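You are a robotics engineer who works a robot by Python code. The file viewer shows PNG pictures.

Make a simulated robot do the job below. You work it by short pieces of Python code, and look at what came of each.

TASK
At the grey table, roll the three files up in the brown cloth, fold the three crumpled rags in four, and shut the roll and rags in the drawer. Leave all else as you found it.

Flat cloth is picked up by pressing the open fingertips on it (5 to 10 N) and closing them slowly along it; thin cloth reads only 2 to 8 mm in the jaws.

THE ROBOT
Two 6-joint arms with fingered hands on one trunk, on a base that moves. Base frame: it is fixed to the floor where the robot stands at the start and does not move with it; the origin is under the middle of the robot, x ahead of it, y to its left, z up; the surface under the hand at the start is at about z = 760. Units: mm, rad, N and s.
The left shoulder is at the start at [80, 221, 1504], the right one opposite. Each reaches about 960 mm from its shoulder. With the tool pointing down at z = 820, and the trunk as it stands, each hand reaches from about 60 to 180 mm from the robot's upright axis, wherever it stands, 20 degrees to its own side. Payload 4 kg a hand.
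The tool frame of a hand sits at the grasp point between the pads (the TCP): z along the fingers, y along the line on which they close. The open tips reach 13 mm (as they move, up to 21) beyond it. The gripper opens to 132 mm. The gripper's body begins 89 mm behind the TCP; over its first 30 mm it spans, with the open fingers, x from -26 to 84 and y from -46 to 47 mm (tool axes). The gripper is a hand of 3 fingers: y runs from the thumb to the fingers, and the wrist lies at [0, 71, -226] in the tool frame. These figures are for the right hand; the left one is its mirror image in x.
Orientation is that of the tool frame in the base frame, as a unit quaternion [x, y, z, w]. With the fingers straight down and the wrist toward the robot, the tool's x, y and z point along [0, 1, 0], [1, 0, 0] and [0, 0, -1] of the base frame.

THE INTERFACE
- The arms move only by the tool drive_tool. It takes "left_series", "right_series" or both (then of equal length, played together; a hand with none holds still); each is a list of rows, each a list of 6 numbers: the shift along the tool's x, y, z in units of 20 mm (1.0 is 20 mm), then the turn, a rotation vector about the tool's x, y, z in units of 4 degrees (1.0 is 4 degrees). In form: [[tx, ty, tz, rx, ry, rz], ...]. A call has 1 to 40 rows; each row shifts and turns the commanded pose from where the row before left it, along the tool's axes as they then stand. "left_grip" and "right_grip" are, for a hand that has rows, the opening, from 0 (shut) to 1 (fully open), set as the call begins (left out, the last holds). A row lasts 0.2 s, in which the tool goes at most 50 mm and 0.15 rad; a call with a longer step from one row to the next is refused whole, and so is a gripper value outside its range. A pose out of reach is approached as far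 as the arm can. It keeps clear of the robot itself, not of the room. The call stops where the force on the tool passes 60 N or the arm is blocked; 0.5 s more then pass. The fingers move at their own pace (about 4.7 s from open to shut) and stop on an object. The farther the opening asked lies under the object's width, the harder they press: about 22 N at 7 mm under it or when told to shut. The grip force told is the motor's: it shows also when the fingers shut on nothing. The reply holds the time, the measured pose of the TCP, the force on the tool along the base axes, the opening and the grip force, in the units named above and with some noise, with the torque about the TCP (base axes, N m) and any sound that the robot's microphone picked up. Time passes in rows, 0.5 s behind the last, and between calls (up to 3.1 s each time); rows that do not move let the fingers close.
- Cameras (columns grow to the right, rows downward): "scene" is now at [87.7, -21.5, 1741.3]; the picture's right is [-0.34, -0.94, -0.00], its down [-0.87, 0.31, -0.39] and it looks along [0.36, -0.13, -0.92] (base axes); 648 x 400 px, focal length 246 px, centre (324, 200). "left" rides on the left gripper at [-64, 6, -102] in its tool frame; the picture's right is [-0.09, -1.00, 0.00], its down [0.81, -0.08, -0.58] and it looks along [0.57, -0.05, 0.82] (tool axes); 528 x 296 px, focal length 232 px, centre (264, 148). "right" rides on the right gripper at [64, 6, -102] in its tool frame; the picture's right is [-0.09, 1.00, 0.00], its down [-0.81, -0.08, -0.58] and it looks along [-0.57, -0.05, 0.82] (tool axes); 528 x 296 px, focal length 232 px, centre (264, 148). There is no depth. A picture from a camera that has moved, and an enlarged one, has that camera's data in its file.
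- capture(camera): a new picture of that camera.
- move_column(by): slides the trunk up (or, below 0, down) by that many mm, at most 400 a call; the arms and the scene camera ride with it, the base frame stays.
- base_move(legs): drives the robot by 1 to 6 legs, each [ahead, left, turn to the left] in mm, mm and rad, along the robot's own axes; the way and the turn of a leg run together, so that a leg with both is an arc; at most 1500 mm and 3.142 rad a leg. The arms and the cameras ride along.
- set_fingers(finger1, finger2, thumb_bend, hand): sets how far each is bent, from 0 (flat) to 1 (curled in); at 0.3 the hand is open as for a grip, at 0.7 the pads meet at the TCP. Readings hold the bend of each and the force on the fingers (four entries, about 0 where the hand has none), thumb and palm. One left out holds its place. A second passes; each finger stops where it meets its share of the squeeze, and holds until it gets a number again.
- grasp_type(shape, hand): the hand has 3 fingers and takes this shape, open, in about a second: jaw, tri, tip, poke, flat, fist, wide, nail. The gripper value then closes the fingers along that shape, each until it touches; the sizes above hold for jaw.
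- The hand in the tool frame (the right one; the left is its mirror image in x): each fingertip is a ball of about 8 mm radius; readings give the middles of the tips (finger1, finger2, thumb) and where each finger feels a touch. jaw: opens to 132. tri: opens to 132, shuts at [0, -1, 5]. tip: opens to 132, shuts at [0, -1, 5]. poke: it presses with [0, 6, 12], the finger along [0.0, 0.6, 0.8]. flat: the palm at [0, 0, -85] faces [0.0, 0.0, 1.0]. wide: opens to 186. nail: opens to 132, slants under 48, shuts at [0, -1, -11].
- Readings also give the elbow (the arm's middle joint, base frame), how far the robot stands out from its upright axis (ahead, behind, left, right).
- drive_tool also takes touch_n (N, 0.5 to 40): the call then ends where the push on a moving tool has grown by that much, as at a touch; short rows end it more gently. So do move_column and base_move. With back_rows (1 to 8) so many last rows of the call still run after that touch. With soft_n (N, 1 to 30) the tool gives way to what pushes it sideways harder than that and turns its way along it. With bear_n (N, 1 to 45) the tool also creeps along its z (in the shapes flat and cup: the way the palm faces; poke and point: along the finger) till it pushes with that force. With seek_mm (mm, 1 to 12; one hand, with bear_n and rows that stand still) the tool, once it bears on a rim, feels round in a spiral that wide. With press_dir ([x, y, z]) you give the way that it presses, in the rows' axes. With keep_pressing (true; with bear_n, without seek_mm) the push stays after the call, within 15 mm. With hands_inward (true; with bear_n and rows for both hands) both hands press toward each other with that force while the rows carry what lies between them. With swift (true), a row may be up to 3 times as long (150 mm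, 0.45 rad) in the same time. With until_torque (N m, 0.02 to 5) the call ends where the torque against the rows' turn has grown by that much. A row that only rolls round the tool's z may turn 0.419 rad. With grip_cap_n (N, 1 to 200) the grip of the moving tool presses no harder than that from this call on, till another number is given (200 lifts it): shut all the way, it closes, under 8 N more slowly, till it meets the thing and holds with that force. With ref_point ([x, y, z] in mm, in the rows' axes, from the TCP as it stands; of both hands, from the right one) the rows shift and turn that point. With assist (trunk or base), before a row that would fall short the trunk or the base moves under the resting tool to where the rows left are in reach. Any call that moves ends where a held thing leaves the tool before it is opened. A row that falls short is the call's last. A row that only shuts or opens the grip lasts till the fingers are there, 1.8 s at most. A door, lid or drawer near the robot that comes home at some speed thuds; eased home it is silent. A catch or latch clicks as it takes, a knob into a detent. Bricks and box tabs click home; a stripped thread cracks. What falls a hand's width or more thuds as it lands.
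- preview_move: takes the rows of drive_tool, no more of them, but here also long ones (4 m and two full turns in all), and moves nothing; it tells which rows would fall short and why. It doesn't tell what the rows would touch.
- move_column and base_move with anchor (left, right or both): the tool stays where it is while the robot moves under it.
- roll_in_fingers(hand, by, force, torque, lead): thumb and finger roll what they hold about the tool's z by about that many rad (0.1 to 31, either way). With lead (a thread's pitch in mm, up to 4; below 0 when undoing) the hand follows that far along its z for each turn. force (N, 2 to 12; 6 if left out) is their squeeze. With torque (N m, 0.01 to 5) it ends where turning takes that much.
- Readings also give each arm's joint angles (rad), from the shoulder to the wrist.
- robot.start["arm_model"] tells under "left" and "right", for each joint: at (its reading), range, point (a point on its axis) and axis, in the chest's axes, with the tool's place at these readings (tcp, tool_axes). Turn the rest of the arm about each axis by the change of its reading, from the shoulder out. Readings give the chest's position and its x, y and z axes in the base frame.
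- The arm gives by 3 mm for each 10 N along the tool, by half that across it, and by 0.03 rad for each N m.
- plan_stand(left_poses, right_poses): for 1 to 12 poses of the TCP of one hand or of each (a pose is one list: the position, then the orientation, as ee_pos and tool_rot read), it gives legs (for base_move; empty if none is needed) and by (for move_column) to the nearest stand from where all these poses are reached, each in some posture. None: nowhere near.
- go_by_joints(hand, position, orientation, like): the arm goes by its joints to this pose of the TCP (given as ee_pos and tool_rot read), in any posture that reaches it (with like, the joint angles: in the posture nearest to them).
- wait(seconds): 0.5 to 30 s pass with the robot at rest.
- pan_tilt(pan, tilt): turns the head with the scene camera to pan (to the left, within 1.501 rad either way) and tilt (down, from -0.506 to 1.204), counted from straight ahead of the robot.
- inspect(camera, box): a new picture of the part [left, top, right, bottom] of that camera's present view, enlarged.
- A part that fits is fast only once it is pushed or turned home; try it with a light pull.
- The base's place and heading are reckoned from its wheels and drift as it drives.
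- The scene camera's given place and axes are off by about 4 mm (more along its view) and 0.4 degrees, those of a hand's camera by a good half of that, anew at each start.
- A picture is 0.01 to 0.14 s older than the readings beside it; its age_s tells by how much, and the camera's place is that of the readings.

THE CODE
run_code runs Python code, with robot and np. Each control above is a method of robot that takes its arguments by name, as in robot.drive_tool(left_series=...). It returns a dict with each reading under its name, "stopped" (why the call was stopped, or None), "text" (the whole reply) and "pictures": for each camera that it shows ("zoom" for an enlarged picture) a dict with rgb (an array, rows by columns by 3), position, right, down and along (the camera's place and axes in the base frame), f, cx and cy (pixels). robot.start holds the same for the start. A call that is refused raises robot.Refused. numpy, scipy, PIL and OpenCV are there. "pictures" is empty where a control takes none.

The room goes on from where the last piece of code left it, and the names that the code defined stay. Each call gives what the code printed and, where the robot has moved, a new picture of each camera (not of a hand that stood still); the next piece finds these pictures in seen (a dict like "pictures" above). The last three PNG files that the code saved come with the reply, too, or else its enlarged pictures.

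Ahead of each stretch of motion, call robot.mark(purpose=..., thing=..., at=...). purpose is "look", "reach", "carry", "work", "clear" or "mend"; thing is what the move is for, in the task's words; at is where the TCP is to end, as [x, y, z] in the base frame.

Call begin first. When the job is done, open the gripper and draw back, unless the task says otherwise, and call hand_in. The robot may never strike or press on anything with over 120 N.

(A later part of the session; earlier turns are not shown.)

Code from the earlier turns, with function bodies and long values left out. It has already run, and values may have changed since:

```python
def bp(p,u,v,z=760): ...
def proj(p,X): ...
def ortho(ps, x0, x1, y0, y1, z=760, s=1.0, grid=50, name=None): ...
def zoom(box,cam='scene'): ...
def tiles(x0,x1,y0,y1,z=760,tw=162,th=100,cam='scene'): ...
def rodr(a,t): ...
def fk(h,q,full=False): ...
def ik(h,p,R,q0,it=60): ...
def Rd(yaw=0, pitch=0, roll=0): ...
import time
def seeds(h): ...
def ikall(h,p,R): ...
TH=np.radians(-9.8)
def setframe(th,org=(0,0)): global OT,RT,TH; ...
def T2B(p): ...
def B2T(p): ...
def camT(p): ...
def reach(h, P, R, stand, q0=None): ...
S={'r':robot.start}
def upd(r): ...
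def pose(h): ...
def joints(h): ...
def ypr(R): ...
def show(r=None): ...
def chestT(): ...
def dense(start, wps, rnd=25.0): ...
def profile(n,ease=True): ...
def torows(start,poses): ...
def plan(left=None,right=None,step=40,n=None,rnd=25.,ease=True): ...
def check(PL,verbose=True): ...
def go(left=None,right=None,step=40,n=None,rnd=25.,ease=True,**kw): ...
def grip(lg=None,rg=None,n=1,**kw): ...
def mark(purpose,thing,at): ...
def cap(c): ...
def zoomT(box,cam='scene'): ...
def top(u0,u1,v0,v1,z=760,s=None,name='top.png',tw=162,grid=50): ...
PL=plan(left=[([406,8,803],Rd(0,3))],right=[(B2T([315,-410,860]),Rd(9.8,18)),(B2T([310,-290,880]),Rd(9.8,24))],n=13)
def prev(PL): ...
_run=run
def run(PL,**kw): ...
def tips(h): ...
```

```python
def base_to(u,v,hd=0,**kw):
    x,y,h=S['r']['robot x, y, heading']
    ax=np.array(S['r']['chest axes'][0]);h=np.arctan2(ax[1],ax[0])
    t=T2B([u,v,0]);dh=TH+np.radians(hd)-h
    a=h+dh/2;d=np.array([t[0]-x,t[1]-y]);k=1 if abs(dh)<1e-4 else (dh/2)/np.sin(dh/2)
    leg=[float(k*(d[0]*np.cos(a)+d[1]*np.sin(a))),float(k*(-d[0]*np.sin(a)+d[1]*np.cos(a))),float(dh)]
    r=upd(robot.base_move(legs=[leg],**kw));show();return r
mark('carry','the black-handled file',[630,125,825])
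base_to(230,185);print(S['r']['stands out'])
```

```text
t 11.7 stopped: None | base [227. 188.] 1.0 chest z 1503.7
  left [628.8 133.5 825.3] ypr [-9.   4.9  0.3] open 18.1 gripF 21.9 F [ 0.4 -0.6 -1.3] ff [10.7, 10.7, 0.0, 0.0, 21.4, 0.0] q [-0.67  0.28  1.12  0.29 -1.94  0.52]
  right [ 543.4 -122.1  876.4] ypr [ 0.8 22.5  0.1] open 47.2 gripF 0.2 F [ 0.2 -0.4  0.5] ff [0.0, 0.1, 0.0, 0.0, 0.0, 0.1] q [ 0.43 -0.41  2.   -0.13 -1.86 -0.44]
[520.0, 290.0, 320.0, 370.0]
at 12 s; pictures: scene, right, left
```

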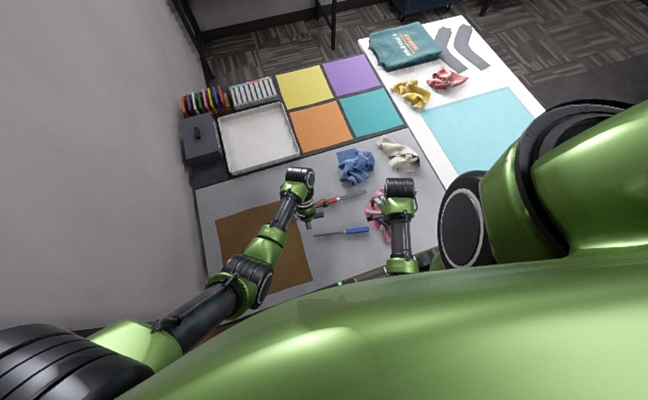

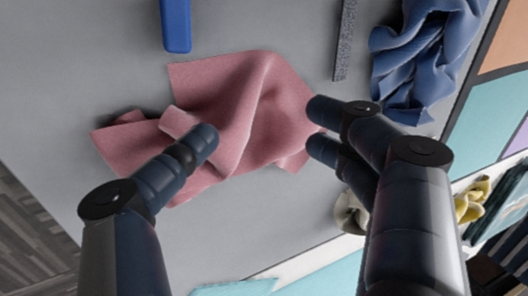

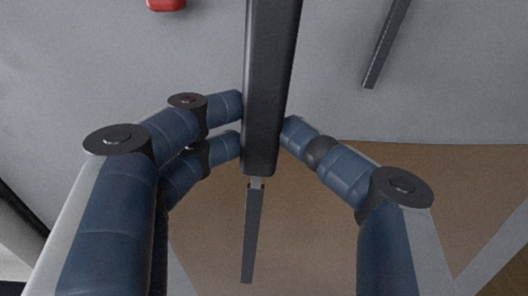

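```python
top(340,960,-500,580);
```

```text
at 12 s; pictures: top.png
```

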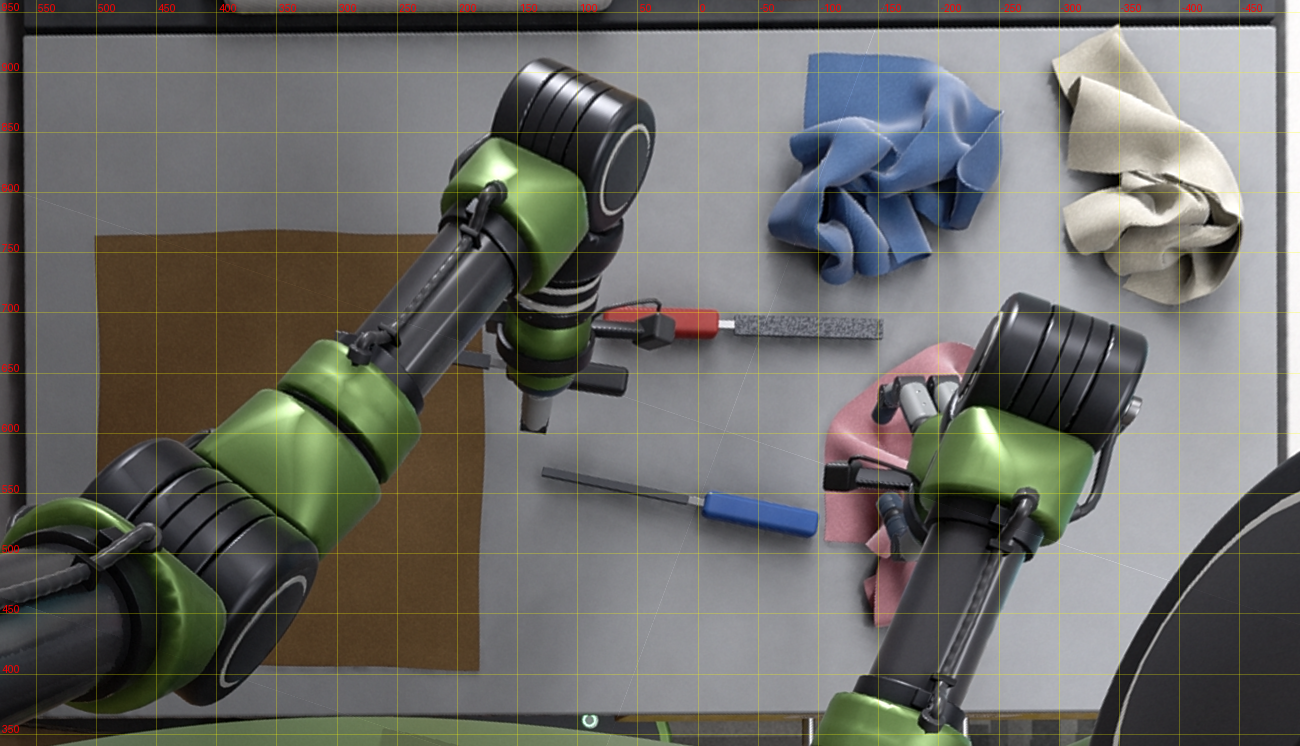

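```python
mark('carry','the black-handled file',[646,293,777])
go(left=[([646,293,815],Rd(0,4)),([646,293,784],Rd(0,0))],right=[([536,-45,835],Rd(-9,12)),([534,-30,800],Rd(-11,3))],n=9)
go(left=[([646,293,774],Rd(0,0))],n=3,ease=False,touch_n=3)
```

```text
Traceback (most recent call last):
  File "code15", line 3, in <module>
    go(left=[([646,293,815],Rd(0,4)),([646,293,784],Rd(0,0))],right=[([536,-45,835],Rd(-9,12)),([534,-30,800],Rd(-11,3))],n=9)
    ~~^^^^^^^^^^^^^^^^^^^^^^^^^^^^^^^^^^^^^^^^^^^^^^^^^^^^^^^^^^^^^^^^^^^^^^^^^^^^^^^^^^^^^^^^^^^^^^^^^^^^^^^^^^^^^^^^^^^^^^^^
  File "code8", line 79, in go
    return run(plan(left,right,step,n,rnd,ease),**kw)
  File "code11", line 9, in run
    if b: raise RuntimeError(str(b))
          ^^^^^^^^^^^^^^^^^^^^^^^^^^
RuntimeError: ["right hand would fall short: row 1, 2, 3, 4 (row 1: the arm would meet the robot's body; short by 7.0 mm and 0.017 rad; the last pose is in reach with the trunk moved by 50.0 mm; with assist the robot looks for a place from which the rows are in reach)"]
at 12 s; pictures: scene
```

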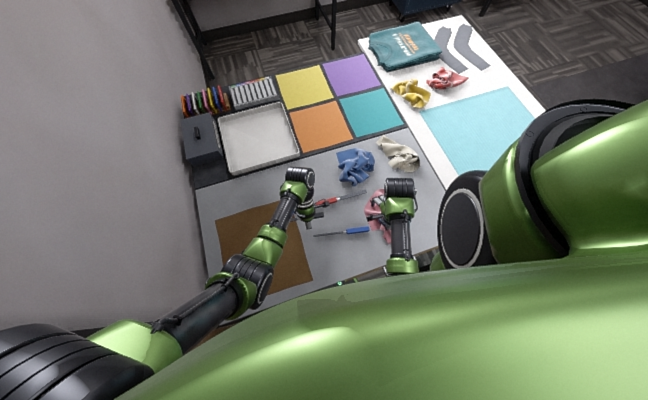

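```python
print(S['r']['right_elbow'],B2T(S['r']['right_elbow']))
c,Rc=chestT()
def fkT(h,q):
    c,Rc=chestT();p,R=fk(h,q);return Rc@p+c,Rc@R
def prevq(h,qs):
    ps_=[];q=joints(h)
    for q2 in qs:
        for t in np.linspace(0,1,9)[1:]: ps_.append(fkT(h,q+(np.array(q2)-q)*t))
        q=np.array(q2)
    return prev({h:ps_})
t=time.time()
q0=joints('right')
for q1 in(0.9,0.6,0.4,0.2,0,-0.2,-0.4,-0.6,-0.9,-1.2):
    s=''
    for q2 in(0.2,0,-0.1,-0.2,-0.3,-0.4,-0.5,-0.7):
        b=prevq('right',[[0.45,0.3,1.5,0,-1.5,-.4],[q1,0.3,1.5,0,-1.5,-.4],[q1,q2,1.7-q2,0,-1.5,-.4]])
        s+=' #' if not b else (' B' if 'body' in b[0] else ' ?')
    print(q1,s)
print(time.time()-t)
```

```text
[206.0, -21.0, 1144.9] [ 206.56842657   14.36959096 1144.9       ]
0.9  # # # # # # B B
0.6  # # # # # # B B
0.4  # # # # # # B B
0.2  # # # # # # # B
0  # # # # # # # #
-0.2  # ? ? ? ? ? ? ?
-0.4  # ? ? ? ? ? ? ?
-0.6  ? ? ? ? ? ? ? ?
-0.9  ? ? ? ? ? ? ? ?
-1.2  ? ? ? ? ? ? ? ?
39.03636837005615
at 12 s; pictures: scene
```

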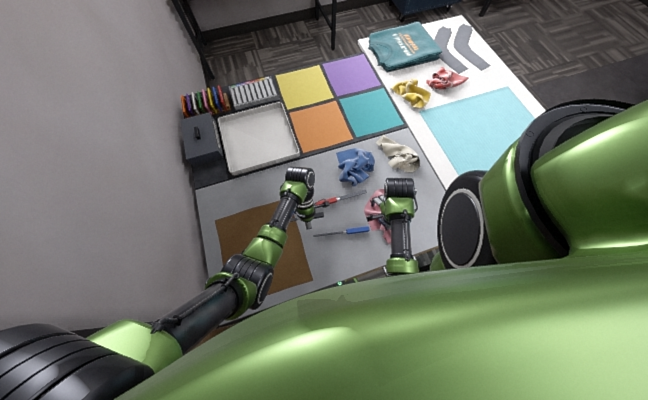

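```python
PL=plan(left=[([646,293,815],Rd(0,4)),([646,293,784],Rd(0,0))],right=[([556,-85,850],Rd(-3,14)),([540,-35,822],Rd(-10,7)),([534,-30,800],Rd(-11,3))],n=9)
check(PL);run(PL)
go(left=[([646,293,774],Rd(0,0))],n=3,ease=False,touch_n=3)
```

```text
left 9 rows; bad [] max dq 0.09 q end [-0.29  0.2   1.08  0.19 -1.95  0.29] max link v 410
right 9 rows; bad [5, 6, 7, 8] max dq 0.1 q end [ 0.05 -0.23  1.61  0.1  -2.01  0.17] max link v 9
right 9 rows; bad [5, 6, 7, 8] max dq 0.1 q end [ 0.05 -0.23  1.61  0.1  -2.01  0.17] max link v 9
t 14.3 stopped: None | base [227. 188.] 1.0 chest z 1503.7
  left [646.1 293.8 783.7] ypr [-0.  -0.1 -0.2] open 17.8 gripF 22.0 F [ 0.2  0.2 -1.1] ff [10.0, 10.1, 0.0, 0.1, 19.9, 0.0] q [-0.29  0.2   1.09  0.19 -1.96  0.28]
  right [534.1 -28.6 798.3] ypr [-10.9   3.3   0.2] open 47.2 gripF 0.1 F [ 0.  -0.2  0.6] ff [0.1, 0.0, 0.0, 0.1, 0.0, 0.0] q [ 0.05 -0.24  1.62  0.11 -2.01  0.17]
   left joints allow a turn about the tool's z of: [3.316, -2.618] | right joints allow a turn about the tool's z of: [1.396, 0.0]
t 15.4 stopped: None | base [227. 188.] 1.0 chest z 1503.7
  left [646.5 292.9 774.8] ypr [-0.  -0.1 -0.2] open 17.8 gripF 21.6 F [-0.6 -0.3  1.2] ff [10.3, 10.3, 0.0, 0.0, 20.9, 0.0] q [-0.29  0.21  1.04  0.19 -1.92  0.28]
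  right [534.2 -28.8 798.3] ypr [-10.9   3.3   0.2] open 47.2 gripF 0.0 F [-0.3 -0.1  0.4] ff [0.0, 0.0, 0.0, 0.0, 0.1, 0.0] q [ 0.05 -0.24  1.62  0.11 -2.01  0.17]
   left joints allow a turn about the tool's z of: [3.316, -2.618]
at 15 s; pictures: scene, right, left
```

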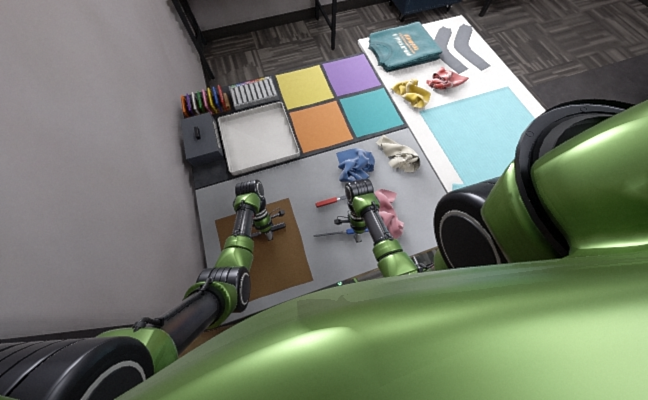

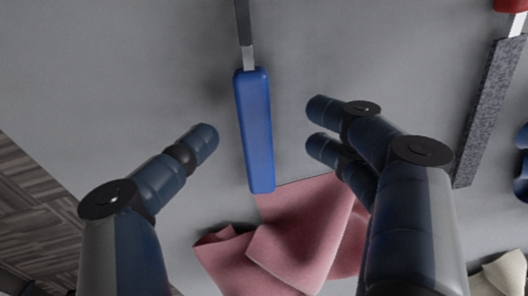

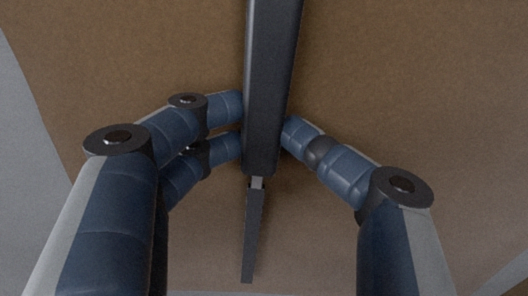

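```python
pr=camT(seen['right'])
for uv in [(235,72),(268,69),(251,192),(275,190),(243,0),(246,44)]: print(uv,bp(pr,*uv,z=776).round(1))
mark('reach','the blue-handled file',[533,-30,776.5])
go(left=[([646.5,293,776.5],None)],right=[([533,-30,776.5],Rd(-11,1))],n=4,lg=36,rg=36)
mark('clear','the black-handled file',[730,440,820])
PL=plan(left=[([646.5,293,812],Rd(0,5)),([722,442,820],Rd(0,10))],right=[(pose('right')[0],None)],n=9)
run(PL,rg=0)
```

```text
(235, 72) [5.275e+02 1.000e-01 7.760e+02]
(268, 69) [544.7  -3.6 776. ]
(251, 192) [507.8 -87.4 776. ]
(275, 190) [525.5 -91.5 776. ]
(243, 0) [542.2  29.5 776. ]
(246, 44) [537.5  11.5 776. ]
t 16.8 stopped: None | base [227. 188.] 1.0 chest z 1503.7
  left [646.  293.1 775.4] ypr [-0.  -0.1 -0.2] open 30.4 gripF 0.0 F [-0.3 -0.2  0.3] ff [0.1, 0.0, 0.0, 0.0, 0.2, 0.0] q [-0.29  0.21  1.05  0.19 -1.93  0.28]
  right [533.1 -30.3 778.4] ypr [-10.9   0.7  -0.4] open 36.8 gripF 0.1 F [-0.4 -0.8  0.1] ff [0.0, 0.1, 0.0, 0.1, 0.0, 0.0] q [ 0.05 -0.2   1.51  0.1  -1.99  0.17]
   left joints allow a turn about the tool's z of: [3.316, -2.618] | right joints allow a turn about the tool's z of: [1.571, -3.142]
t 19.8 stopped: None | base [227. 188.] 1.0 chest z 1503.7
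  left [722.2 441.2 821. ] ypr [-0.1 10.2  0.3] open 35.9 gripF 0.0 F [ 0.1 -0.7 -0.7] ff [0.0, 0.0, 0.1, 0.0, 0.1, 0.0] q [ 0.05  0.21  1.22 -0.04 -1.94 -0.07]
  right [532.9 -30.  778.3] ypr [-10.9   0.7  -0.4] open 18.7 gripF 21.9 F [-0.3 -0.8  0.1] ff [10.0, 10.0, 0.1, 0.0, 20.0, 0.0] q [ 0.05 -0.2   1.51  0.1  -1.99  0.17]
   left joints allow a turn about the tool's z of: [2.967, -3.142] | right joints allow a turn about the tool's z of: [1.571, -3.142]
at 20 s; pictures: scene, right, left
```

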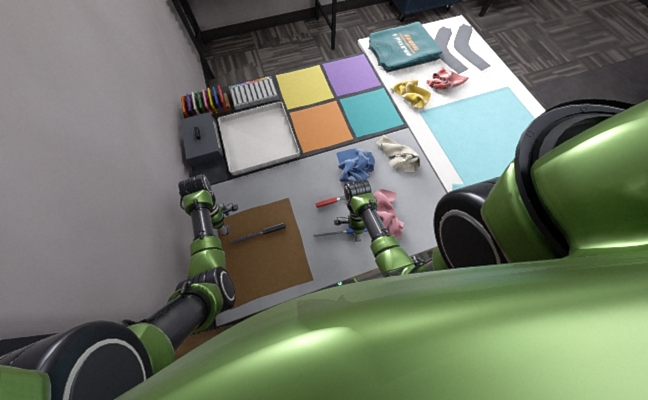

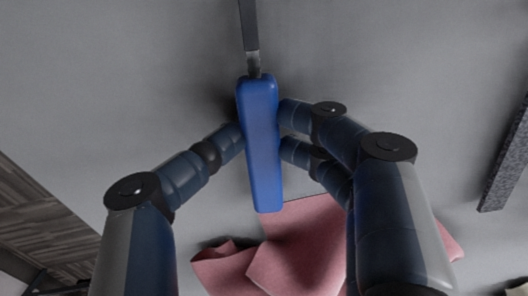

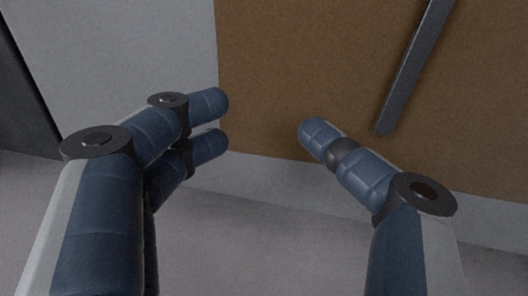

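```python
p=zoomT([215,200,323,267])
ortho(p,600,700,200,480,z=772,s=4,grid=20,name='a.png')
PL=plan(right=[([545,-25,812],Rd(-10,9)),([610,200,820],Rd(-2,20)),([619,293,815],Rd(0,25)),([621.5,293,794],Rd(0,25))],rnd=20)
check(PL);print(prev(PL))
```

```text
right 12 rows; bad [] max dq 0.13 q end [-0.84  0.17  1.18  0.2  -1.52  0.83] max link v 293
[]
at 20 s; pictures: scene, a.png
```

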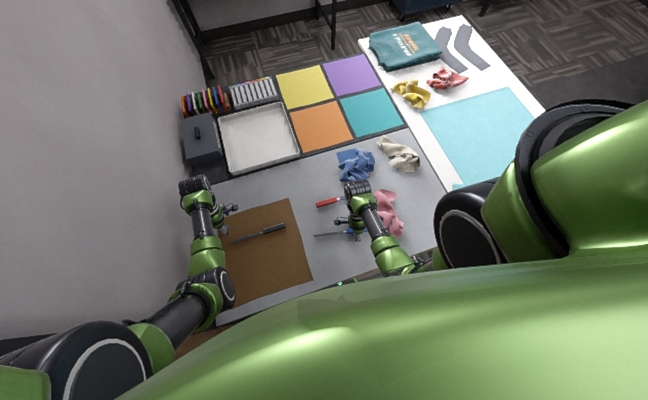

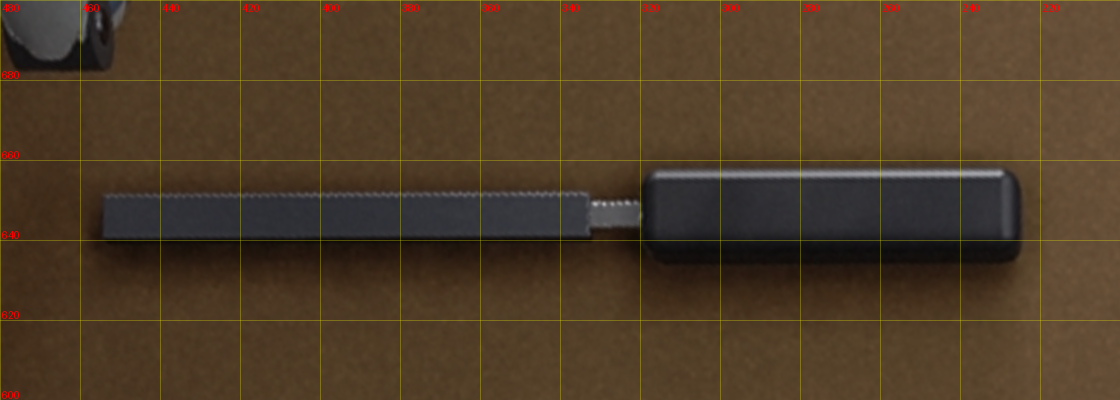

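```python
mark('carry','the blue-handled file',[621.5,293,786])
run(PL)
go(right=[([621.5,293,783],Rd(0,25))],n=5,ease=False,touch_n=3)
print(tips('right').round(1))
```

```text
t 23.6 stopped: None | base [227. 188.] 1.0 chest z 1503.7
  left [722.4 441.6 820.7] ypr [-0.1 10.1  0.2] open 35.9 gripF 0.1 F [ 0.2 -0.6 -0.3] ff [0.1, 0.0, 0.0, 0.0, 0.0, 0.0] q [ 0.05  0.21  1.22 -0.04 -1.94 -0.07]
  right [622.7 291.7 795.1] ypr [-0.1 25.1 -0.1] open 18.7 gripF 22.4 F [ 0.2  0.1 -0.3] ff [9.8, 10.0, 0.0, 0.1, 20.2, 0.1] q [-0.84  0.16  1.19  0.2  -1.53  0.84]
   right joints allow a turn about the tool's z of: [1.745, -4.014]
t 24.9 stopped: stopped in row 4 (right hand): the force on the tool changed by as much as was asked; the commanded pose now lies on the row's line, as far along as the tool got | base [227. 188.] 1.0 chest z 1503.6
  left [722.7 441.7 820.6] ypr [-0.1 10.1  0.2] open 35.9 gripF 0.2 F [-0.2 -0.5 -0.4] ff [0.1, 0.1, 0.0, 0.1, 0.0, 0.0] q [ 0.05  0.21  1.22 -0.04 -1.94 -0.07]
  right [622.3 292.5 791.8] ypr [-0.1 25.1 -0.1] open 18.9 gripF 22.5 F [ 0.3 -0.2 -0.3] ff [10.4, 10.9, 0.0, 0.0, 21.7, 0.1] q [-0.85  0.17  1.18  0.2  -1.52  0.84]
   right joints allow a turn about the tool's z of: [1.745, -4.014] | stopped in row 4 (right hand): the force on the tool changed by as much as was asked; the commanded pose now lies on the row's line, as far along as the tool got
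[[638.4 305.1 793.8]
 [637.3 281.  793.5]
 [608.5 292.6 781.7]]
at 25 s; pictures: scene, right
```

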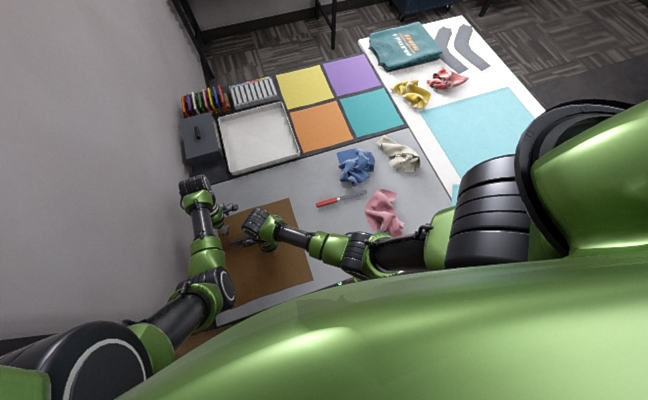

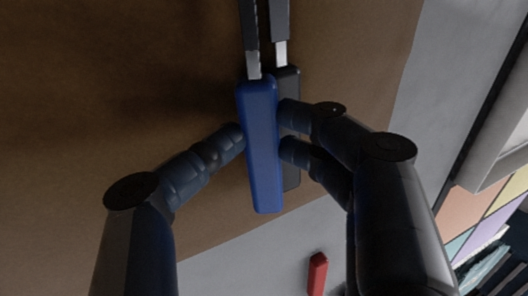

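```python
mark('clear','the blue-handled file',[622,292.5,789.5])
go(right=[([622.3,292.5,789.5],None)],n=4,rg=34)
def rch(h,P,R,q0=None):
    c,Rc=chestT();q,ok=ik(h,Rc.T@(np.array(P,float)-c),Rc.T@R,joints(h) if q0 is None else q0)
    s=1 if h=='right' else -1
    return ok and not(q[1]<-0.4 and q[0]*s>0.15)
for pitch in(0,10,20):
  for roll in(0,10,20,30):
    print(pitch,roll,'right',rch('right',[685,8,775],Rd(-1,pitch,roll)),rch('right',[636,384,783],Rd(0,pitch,roll)),'left',rch('left',[685,8,775],Rd(-1,pitch,-roll)),rch('left',[636,384,783],Rd(0,pitch,-roll)))
```

```text
t 26.8 stopped: None | base [227. 188.] 1.0 chest z 1503.7
  left [722.3 441.6 820.7] ypr [-0.1 10.1  0.2] open 35.9 gripF 0.1 F [-0.2 -0.6 -0.2] ff [0.0, 0.0, 0.1, 0.0, 0.0, 0.1] q [ 0.05  0.21  1.22 -0.04 -1.94 -0.07]
  right [622.2 292.1 789.5] ypr [-0.1 25.1 -0.1] open 35.7 gripF 0.1 F [-0.2 -0.7  0.6] ff [0.0, 0.1, 0.1, 0.0, 0.1, 0.0] q [-0.85  0.17  1.17  0.2  -1.51  0.84]
   right joints allow a turn about the tool's z of: [1.745, -4.014]
0 0 right True False left False True
0 10 right True False left False True
0 20 right True False left False True
0 30 right True False left False True
10 0 right True False left False True
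10 10 right True True left False True
10 20 right True True left False True
10 30 right True True left False True
20 0 right True True left False True
20 10 right True True left True True
20 20 right True True left True True
20 30 right True True left True True
at 27 s; pictures: scene, right
```

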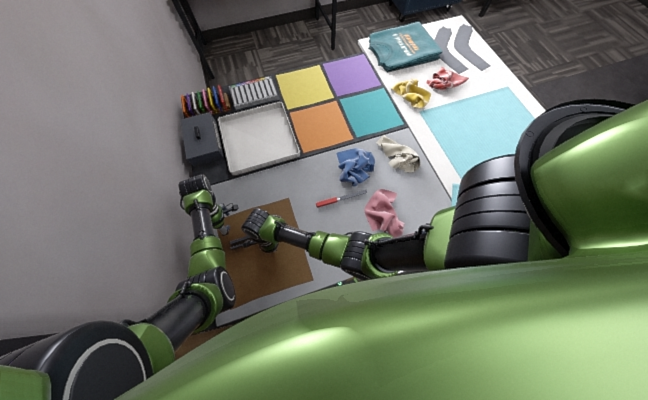

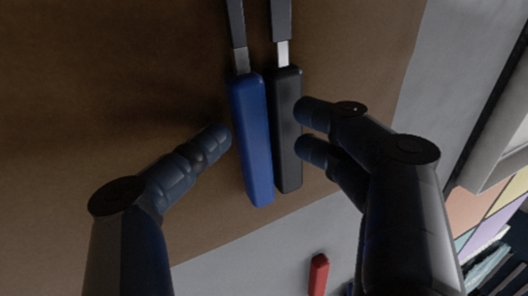

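```python
for pitch,roll in[(12,10),(18,10),(22,12),(25,15)]:
    PL=plan(right=[([622,292,820],Rd(0,25)),([634,384,815],Rd(0,pitch+4,roll)),([634,384,783],Rd(0,pitch,roll))])
    print(pitch,roll,prev(PL))
p=zoomT([300,170,408,237]);ortho(p,650,720,-170,100,z=772,s=4,grid=20,name='a.png');
```

```text
12 10 []
18 10 []
22 12 []
25 15 []
at 27 s; pictures: scene, a.png
```

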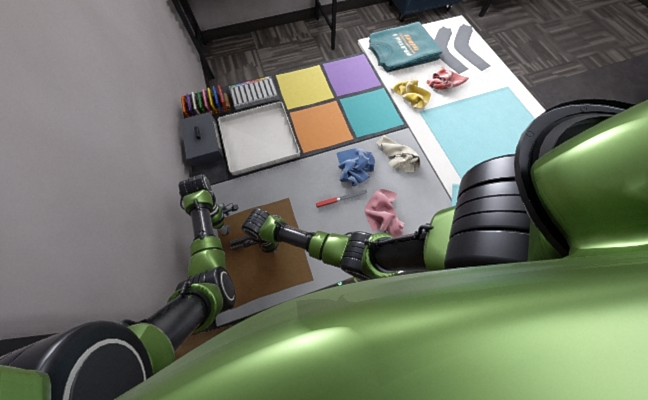

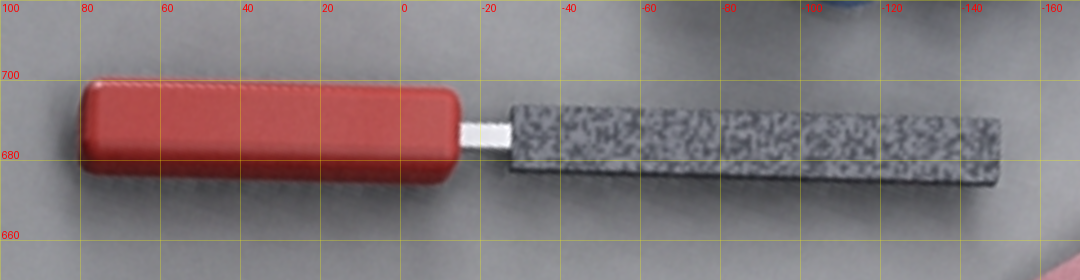

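```python
mark('reach','the red-handled file',[686.5,8,777])
go(right=[([622,290,818],Rd(0,22)),([686,8,818],Rd(-1,6,10)),([686.5,8,777],Rd(-1,2,10))],rg=40,rnd=22,hold=1)
print(tips('right').round(1))
```

```text
t 29.6 stopped: None | base [227. 188.] 1.0 chest z 1503.8
  left [721.9 440.9 821. ] ypr [-0.1 10.2  0.3] open 35.9 gripF 0.0 F [ 0.1 -0.6 -0.3] ff [0.0, 0.0, 0.0, 0.1, 0.0, 0.0] q [ 0.05  0.2   1.22 -0.04 -1.94 -0.07]
  right [686.8   7.8 775.9] ypr [-1.   2.  10.3] open 41.4 gripF 0.1 F [-0.8 -0.9  2.2] ff [0.0, 1.5, 0.0, 0.1, 0.5, 0.0] q [ 0.02  0.23  1.01  0.15 -1.91 -0.06]
   right joints allow a turn about the tool's z of: [2.967, -2.967]
[[714.8  19.7 773.5]
 [715.   -4.2 769.4]
 [657.5   9.3 771. ]]
at 30 s; pictures: scene, right
```

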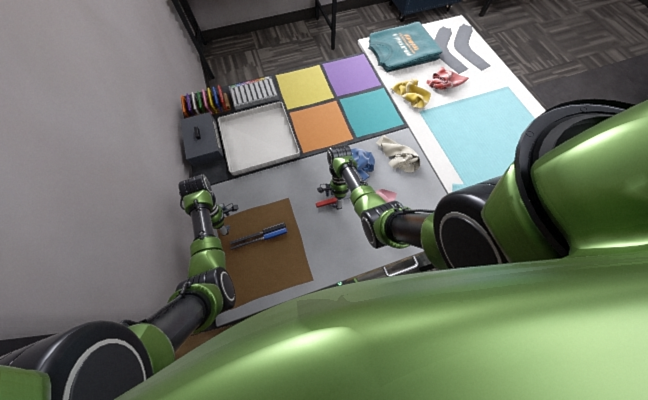

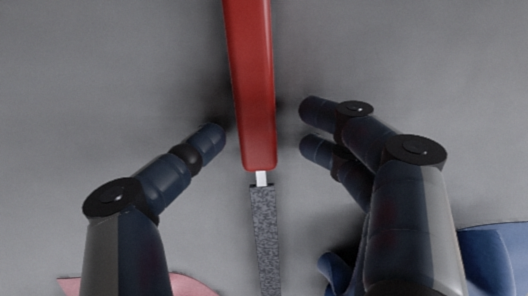

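```python
grip(rg=0)
p=zoomT([215,200,323,267])
ortho(p,590,690,200,480,z=774,s=4,grid=20,name='a.png');
```

```text
t 30.5 stopped: None | base [227. 188.] 1.0 chest z 1503.7
  left [722.4 441.1 820.9] ypr [-0.1 10.2  0.3] open 35.9 gripF 0.2 F [ 0.3 -0.6  0.2] ff [0.0, 0.0, 0.1, 0.1, 0.1, 0.1] q [ 0.05  0.21  1.22 -0.04 -1.94 -0.07]
  right [687.2   8.2 775.8] ypr [-0.9  2.  10.3] open 27.7 gripF 0.0 F [0.4 0.3 2. ] ff [0.0, 2.5, 0.1, 0.1, 0.5, 0.1] q [ 0.02  0.23  1.01  0.15 -1.91 -0.06]
   right joints allow a turn about the tool's z of: [2.967, -2.967]
at 30 s; pictures: scene, right, a.png
```

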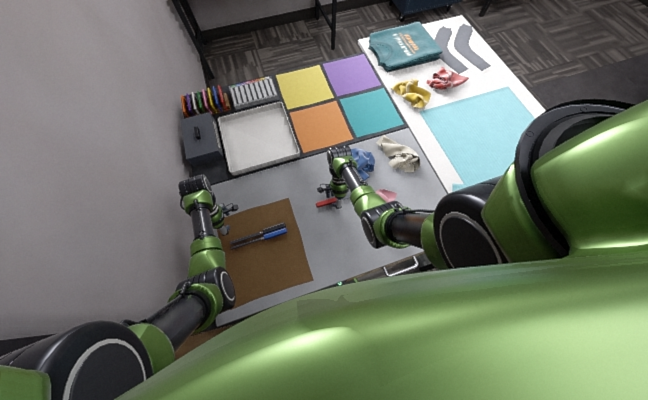

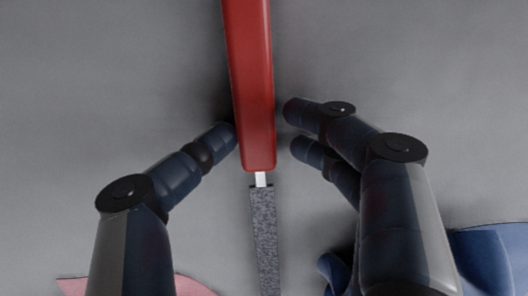

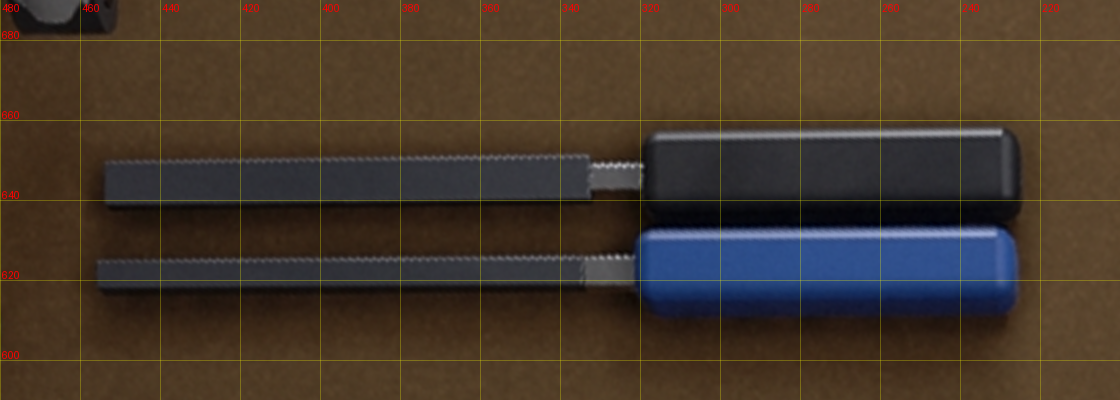

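```python
r=grip(rg=0,n=2)
assert r['right_grip_force']>15
mark('carry','the red-handled file',[633,383,785])
go(right=[([687,10,820],Rd(-1,8,10)),([632,383,825],Rd(0,18,10)),([632.5,383,800],Rd(0,16,10))],rnd=22)
```

```text
t 31.5 stopped: None | base [227. 188.] 1.0 chest z 1503.7
  left [722.3 441.1 820.9] ypr [-0.1 10.2  0.3] open 35.9 gripF 0.1 F [-0.1 -0.7 -0.1] ff [0.1, 0.0, 0.1, 0.0, 0.0, 0.0] q [ 0.05  0.21  1.22 -0.04 -1.94 -0.07]
  right [687.9   8.  776.6] ypr [-0.9  2.1 10.2] open 20.2 gripF 20.1 F [ 0.8 -0.1  3.3] ff [0.2, 4.3, 0.0, 0.0, 1.0, 0.1] q [ 0.02  0.23  1.01  0.15 -1.91 -0.06]
   right joints allow a turn about the tool's z of: [2.967, -2.967]
t 34.8 stopped: None | base [227. 188.] 1.0 chest z 1503.7
  left [722.4 441.6 820.7] ypr [-0.1 10.1  0.2] open 35.9 gripF 0.1 F [ 0.3 -0.6 -0.1] ff [0.1, 0.1, 0.0, 0.0, 0.1, 0.0] q [ 0.05  0.21  1.22 -0.04 -1.94 -0.07]
  right [632.4 383.9 800.1] ypr [-0.1 15.9 10. ] open 19.9 gripF 22.3 F [-0.   0.1 -0.8] ff [8.9, 10.4, 0.0, 0.0, 19.4, 0.0] q [-0.84  0.4   0.86  0.41 -1.46  0.69]
   right joints allow a turn about the tool's z of: [1.92, -0.175]
at 35 s; pictures: scene, right
```

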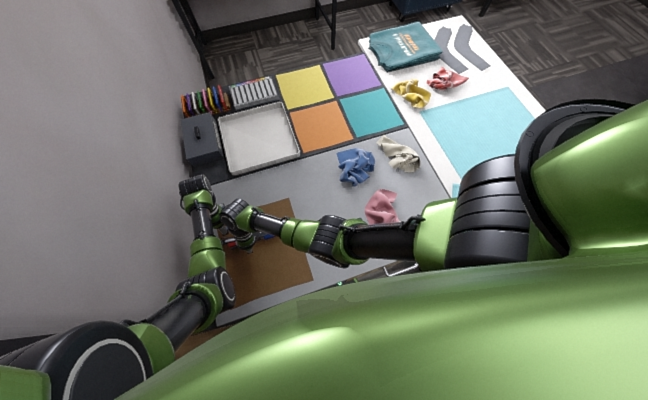

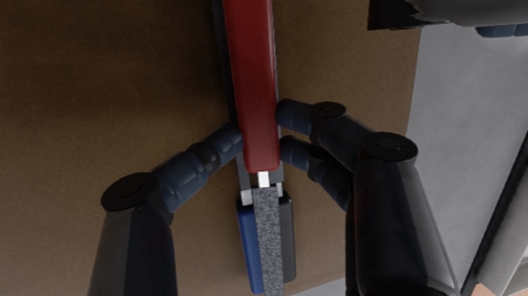

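```python
go(right=[([632.5,384,786],Rd(0,14,10))],n=7,ease=False,touch_n=3)
print(tips('right').round(1))
```

```text
t 36.9 stopped: stopped in row 7 (right hand): the force on the tool changed by as much as was asked; the commanded pose now lies on the row's line, as far along as the tool got | base [227. 188.] 1.0 chest z 1503.7
  left [722.4 441.8 820.5] ypr [-0.1 10.1  0.2] open 35.9 gripF 0.1 F [ 0.3 -0.1 -0.6] ff [0.0, 0.0, 0.0, 0.0, 0.1, 0.0] q [ 0.05  0.21  1.22 -0.04 -1.94 -0.07]
  right [632.5 384.7 788.7] ypr [ 0. 14. 10.] open 20.2 gripF 21.9 F [-0.2  0.2  1.6] ff [9.3, 11.8, 0.0, 0.1, 20.4, 0.1] q [-0.83  0.45  0.75  0.44 -1.42  0.65]
   right joints allow a turn about the tool's z of: [1.92, -0.175] | stopped in row 7 (right hand): the force on the tool changed by as much as was asked; the commanded pose now lies on the row's line, as far along as the tool got
[[647.7 397.6 790. ]
 [647.6 373.3 786.4]
 [615.9 384.8 782.2]]
at 37 s; pictures: scene, right
```

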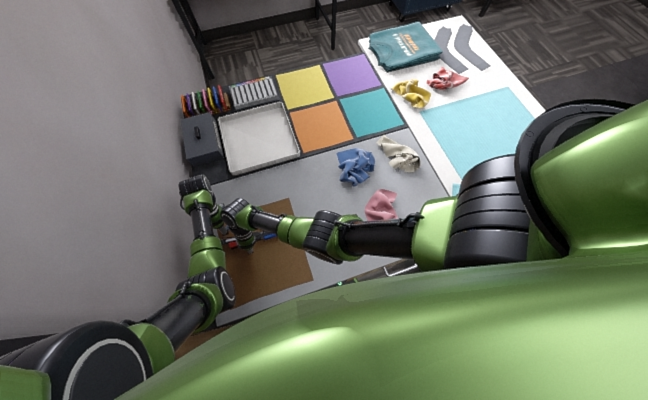

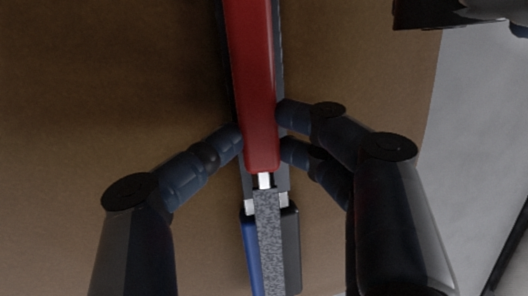

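```python
mark('clear','the red-handled file',[700,245,822])
grip(rg=38,n=2)
go(right=[([632.5,383,820],Rd(0,16,10)),([700,245,822],Rd(0,14,3))],rnd=18)
def rs(h,P,R,stand,q0=None):
    q,ok=reach(h,P,R,stand,q0);s=1 if h=='right' else -1
    return ok and not(q[1]<-0.4 and q[0]*s>0.15)
for cz in(1540,1504,1480,1460):
  for U in(227,260,290,320):
    print(cz,U,[[int(rs(h,P,Rd(y*s,0,r*s),(U,188,cz))) for y,r in((0,0),(0,8),(20,0),(45,0),(90,0),(-20,0),(-45,0),(-90,0))] for h,P,s in(('left',[752,440,774],-1),('right',[752,240,774],1))])
p=zoomT([215,200,323,267])
ortho(p,590,690,200,480,z=780,s=4,grid=20,name='a.png');
```

```text
t 38.3 stopped: None | base [227. 188.] 1.0 chest z 1503.7
  left [722.3 441.8 820.6] ypr [-0.1 10.1  0.2] open 35.9 gripF 0.0 F [ 0.2 -0.2 -0.5] ff [0.0, 0.0, 0.0, 0.0, 0.0, 0.1] q [ 0.05  0.21  1.22 -0.04 -1.94 -0.07]
  right [632.3 383.8 788.8] ypr [-0.2 14.  10.3] open 38.2 gripF 0.1 F [-0.2  0.7  0.2] ff [0.0, 0.0, 0.1, 0.0, 0.2, 0.0] q [-0.83  0.44  0.76  0.44 -1.43  0.65]
   right joints allow a turn about the tool's z of: [1.92, -0.175]
t 40.3 stopped: None | base [227. 188.] 1.0 chest z 1503.7
  left [722.4 441.5 820.7] ypr [-0.1 10.1  0.2] open 35.9 gripF 0.0 F [ 0.2 -0.6 -0.7] ff [0.0, 0.1, 0.0, 0.0, 0.0, 0.0] q [ 0.05  0.2   1.22 -0.04 -1.94 -0.07]
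  right [700.7 245.2 822.5] ypr [ 0.4 14.   3. ] open 38.0 gripF 0.1 F [-0.8  0.2 -0.3] ff [0.0, 0.0, 0.0, 0.0, 0.1, 0.0] q [-0.57  0.31  1.08  0.28 -1.75  0.55]
   right joints allow a turn about the tool's z of: [2.269, -3.665]
1540 227 [[0, 0, 0, 0, 1, 0, 0, 1], [0, 0, 0, 0, 0, 0, 0, 0]]
1540 260 [[0, 0, 0, 1, 1, 0, 1, 1], [0, 0, 0, 0, 0, 0, 0, 1]]
1540 290 [[1, 1, 1, 1, 1, 1, 1, 1], [0, 0, 0, 0, 0, 0, 0, 1]]
1540 320 [[1, 1, 1, 1, 1, 1, 1, 1], [0, 0, 0, 0, 0, 0, 1, 1]]
1504 227 [[0, 0, 1, 1, 1, 1, 1, 1], [0, 0, 0, 0, 0, 0, 0, 1]]
1504 260 [[1, 1, 1, 1, 1, 1, 1, 1], [0, 0, 0, 0, 0, 0, 1, 1]]
1504 290 [[1, 1, 1, 1, 1, 1, 1, 1], [0, 1, 0, 0, 1, 1, 1, 1]]
1504 320 [[1, 1, 1, 1, 1, 1, 1, 1], [1, 1, 1, 1, 1, 1, 1, 1]]
1480 227 [[1, 1, 1, 1, 1, 1, 1, 1], [0, 0, 0, 0, 0, 0, 0, 1]]
1480 260 [[1, 1, 1, 1, 1, 1, 1, 1], [0, 0, 0, 0, 1, 0, 1, 1]]
1480 290 [[1, 1, 1, 1, 1, 1, 1, 1], [1, 1, 1, 0, 1, 1, 1, 1]]
1480 320 [[0, 0, 1, 1, 1, 0, 1, 1], [1, 1, 1, 1, 1, 1, 1, 1]]
1460 227 [[1, 1, 1, 1, 1, 1, 1, 1], [0, 0, 0, 0, 0, 0, 1, 1]]
1460 260 [[0, 0, 1, 1, 1, 0, 1, 1], [1, 1, 0, 0, 1, 1, 1, 1]]
1460 290 [[0, 0, 0, 1, 1, 0, 1, 1], [1, 1, 1, 1, 1, 1, 1, 1]]
1460 320 [[0, 0, 0, 1, 1, 0, 1, 1], [1, 1, 1, 1, 1, 1, 1, 1]]
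at 41 s; pictures: scene, right, a.png
```

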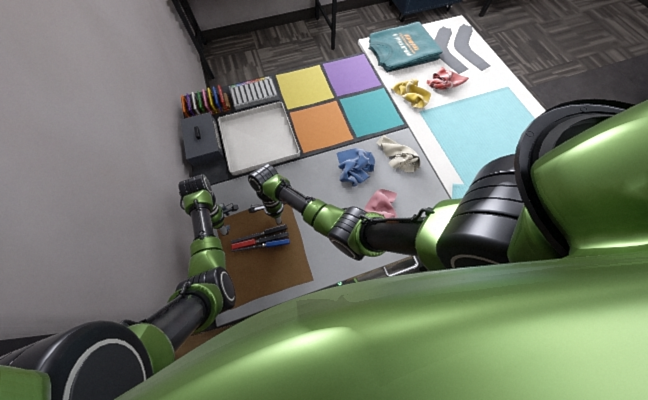

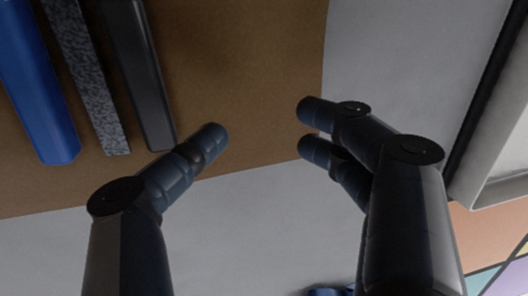

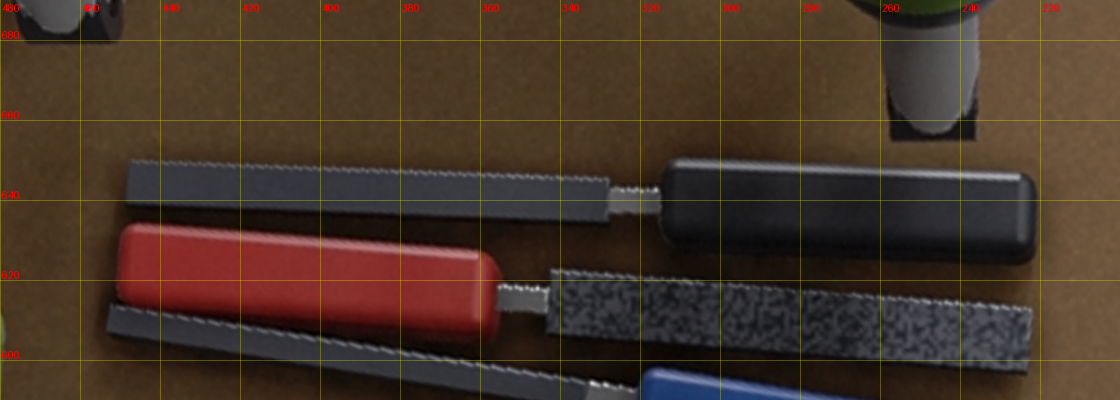

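```python
show()
top(500,800,150,530,z=768,tw=108,grid=20);
```

```text
t 40.3 stopped: None | base [227. 188.] 1.0 chest z 1503.7
  left [722.4 441.5 820.7] ypr [-0.1 10.1  0.2] open 35.9 gripF 0.0 F [ 0.2 -0.6 -0.7] ff [0.0, 0.1, 0.0, 0.0, 0.0, 0.0] q [ 0.05  0.2   1.22 -0.04 -1.94 -0.07]
  right [700.7 245.2 822.5] ypr [ 0.4 14.   3. ] open 38.0 gripF 0.1 F [-0.8  0.2 -0.3] ff [0.0, 0.0, 0.0, 0.0, 0.1, 0.0] q [-0.57  0.31  1.08  0.28 -1.75  0.55]
   right joints allow a turn about the tool's z of: [2.269, -3.665]
at 41 s; pictures: top.png
```

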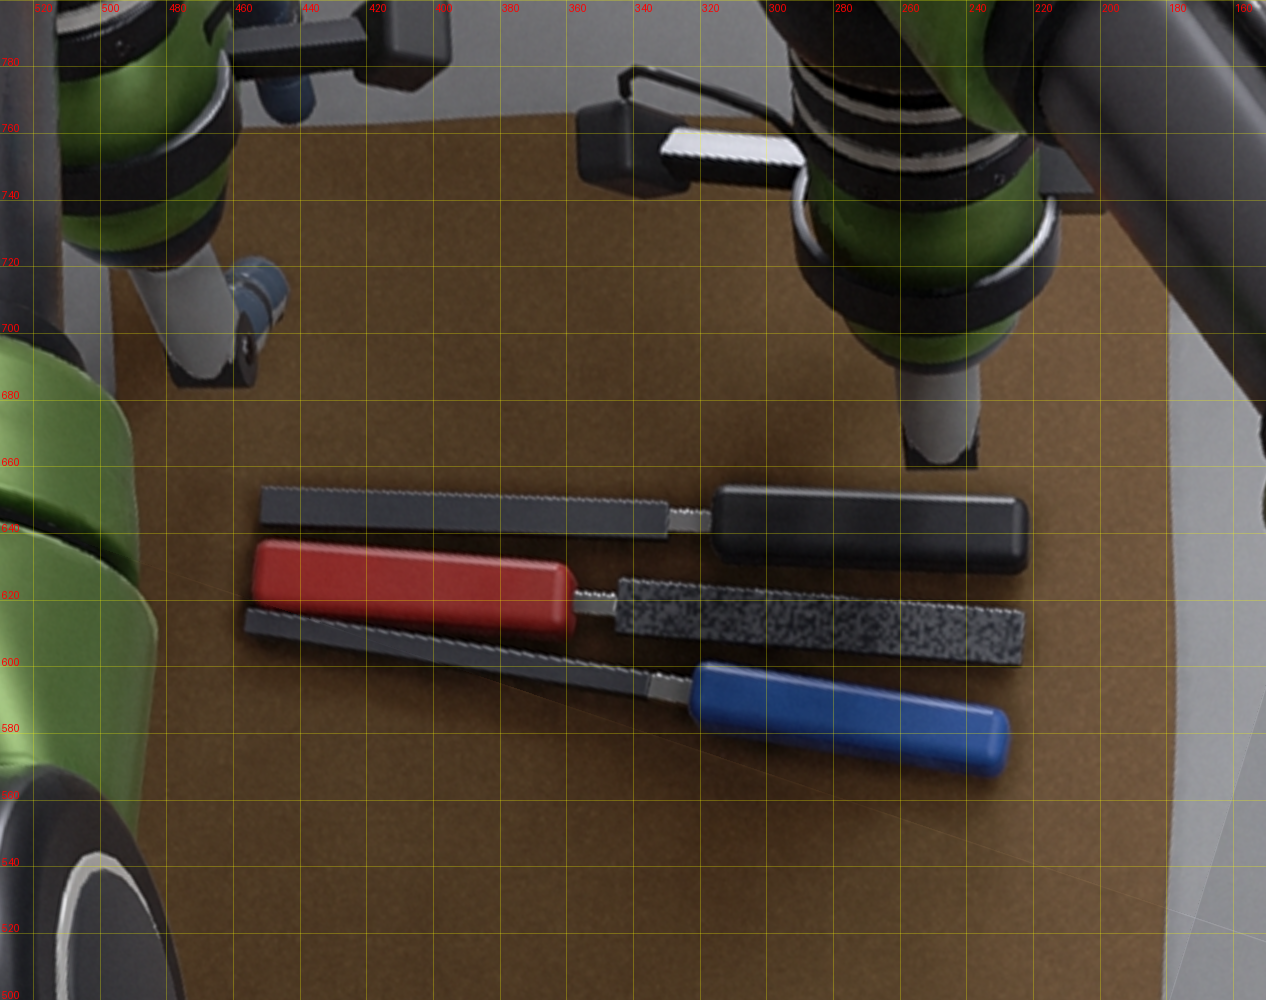

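```python
mark('mend','the three files',[620,262,777.5])
go(right=[([624,258,822],Rd(0,6,0))],n=8,rg=104)
go(right=[([620,262,777.5],Rd(0,0,0))],n=5)
grip(rg=56,n=9,grip_cap_n=8)
```

```text
t 42.6 stopped: None | base [227. 188.] 1.0 chest z 1503.7
  left [722.3 441.5 820.7] ypr [-0.1 10.1  0.2] open 35.9 gripF 0.0 F [ 0.3 -0.2 -0.4] ff [0.0, 0.0, 0.0, 0.1, 0.0, 0.0] q [ 0.05  0.21  1.22 -0.04 -1.94 -0.07]
  right [623.5 257.9 821.9] ypr [-0.1  6.1 -0.2] open 104.4 gripF 0.1 F [ 0.1 -0.2 -0.6] ff [0.0, 0.0, 0.1, 0.0, 0.1, 0.0] q [-0.67  0.24  1.16  0.37 -1.86  0.71]
   right joints allow a turn about the tool's z of: [2.269, -3.84]
t 44.1 stopped: None | base [227. 188.] 1.0 chest z 1503.7
  left [722.2 441.6 820.7] ypr [-0.1 10.1  0.2] open 35.9 gripF 0.1 F [ 0.5 -0.4 -0.7] ff [0.0, 0.0, 0.1, 0.1, 0.0, 0.1] q [ 0.05  0.2   1.22 -0.04 -1.94 -0.07]
  right [619.8 262.3 777.6] ypr [-0.2 -0.1  0.1] open 104.4 gripF 0.1 F [ 0.1  1.  -0.3] ff [0.0, 0.0, 0.0, 0.0, 0.0, 0.1] q [-0.64  0.38  0.8   0.42 -1.74  0.62]
   right joints allow a turn about the tool's z of: [2.269, -3.84]
t 47.1 stopped: None | base [227. 188.] 1.0 chest z 1503.7
  left [722.4 441.6 820.7] ypr [-0.1 10.1  0.2] open 35.9 gripF 0.1 F [ 0.5 -1.  -0.7] ff [0.0, 0.1, 0.0, 0.1, 0.0, 0.0] q [ 0.05  0.21  1.22 -0.04 -1.94 -0.07]
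  right [619.8 262.2 777.6] ypr [-0.2 -0.1  0.1] open 56.5 gripF 0.0 F [ 0.   0.5 -0.1] ff [0.0, 0.1, 0.0, 0.0, 0.1, 0.0] q [-0.64  0.38  0.8   0.42 -1.74  0.62]
   right joints allow a turn about the tool's z of: [2.269, -3.84]
at 47 s; pictures: scene, right
```

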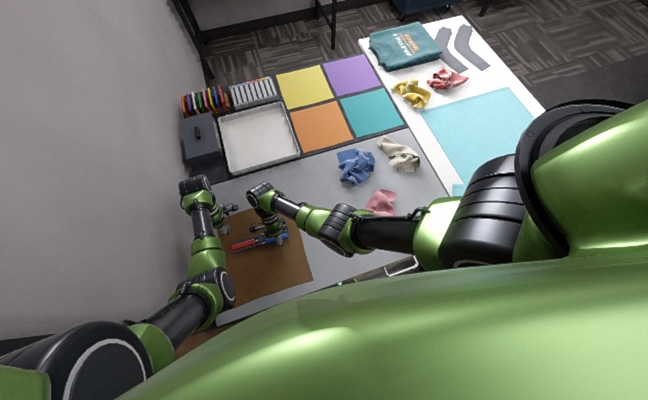

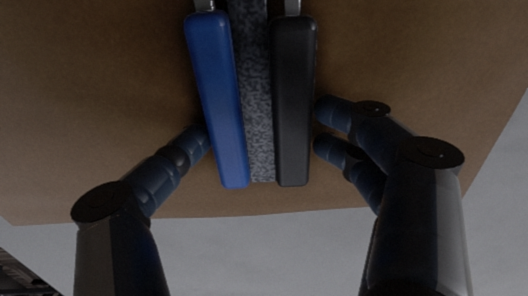

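```python
mark('reach','the far edge of the brown cloth',[741,242,800])
go(right=[([620,262,812],Rd(0,5,0)),([673,242,820],Rd(0,8,0))],rg=62,rnd=15,grip_cap_n=200)
r=upd(robot.base_move(legs=[[68,0,0]],anchor='left'));show()
r=upd(robot.move_column(by=-18));show()
```

```text
t 48.3 stopped: None | base [227. 188.] 1.0 chest z 1503.7
  left [722.5 441.5 820.7] ypr [-0.1 10.1  0.2] open 35.9 gripF 0.0 F [ 0.5 -0.7 -0.5] ff [0.1, 0.1, 0.0, 0.1, 0.1, 0.0] q [ 0.05  0.2   1.22 -0.04 -1.94 -0.07]
  right [673.4 242.4 820. ] ypr [-0.1  8.  -0.1] open 61.5 gripF 0.0 F [-0.1  0.6  0.1] ff [0.1, 0.0, 0.0, 0.0, 0.1, 0.0] q [-0.59  0.32  1.05  0.31 -1.83  0.62]
   right joints allow a turn about the tool's z of: [2.269, -3.665]
t 50.6 stopped: None | base [298. 192.] 1.1 chest z 1503.7
  left [723.9 441.5 821.5] ypr [ 0.  10.1  0.2] open 35.9 gripF 0.1 F [ 0.3 -1.1 -0.6] ff [0.0, 0.0, 0.0, 0.1, 0.0, 0.0] q [ 0.06  0.01  1.46 -0.04 -1.99 -0.08]
  right [742.8 243.7 820.2] ypr [-0.1  8.1 -0.2] open 61.5 gripF 0.0 F [ 0.4 -0.  -0.2] ff [0.1, 0.0, 0.0, 0.0, 0.1, 0.1] q [-0.59  0.32  1.05  0.31 -1.83  0.62]
t 51.7 stopped: None | base [298. 192.] 1.1 chest z 1486.1
  left [723.6 441.4 803.5] ypr [-0.1 10.1  0.2] open 35.9 gripF 0.0 F [ 0.2 -0.3 -0.1] ff [0.0, 0.0, 0.1, 0.1, 0.1, 0.0] q [ 0.06  0.01  1.46 -0.04 -1.99 -0.08]
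  right [742.7 243.7 802.1] ypr [-0.1  8.1 -0.2] open 61.5 gripF 0.0 F [ 0.2  0.2 -0.5] ff [0.0, 0.1, 0.0, 0.1, 0.0, 0.0] q [-0.59  0.32  1.05  0.31 -1.83  0.62]
at 52 s; pictures: scene, right, left
```

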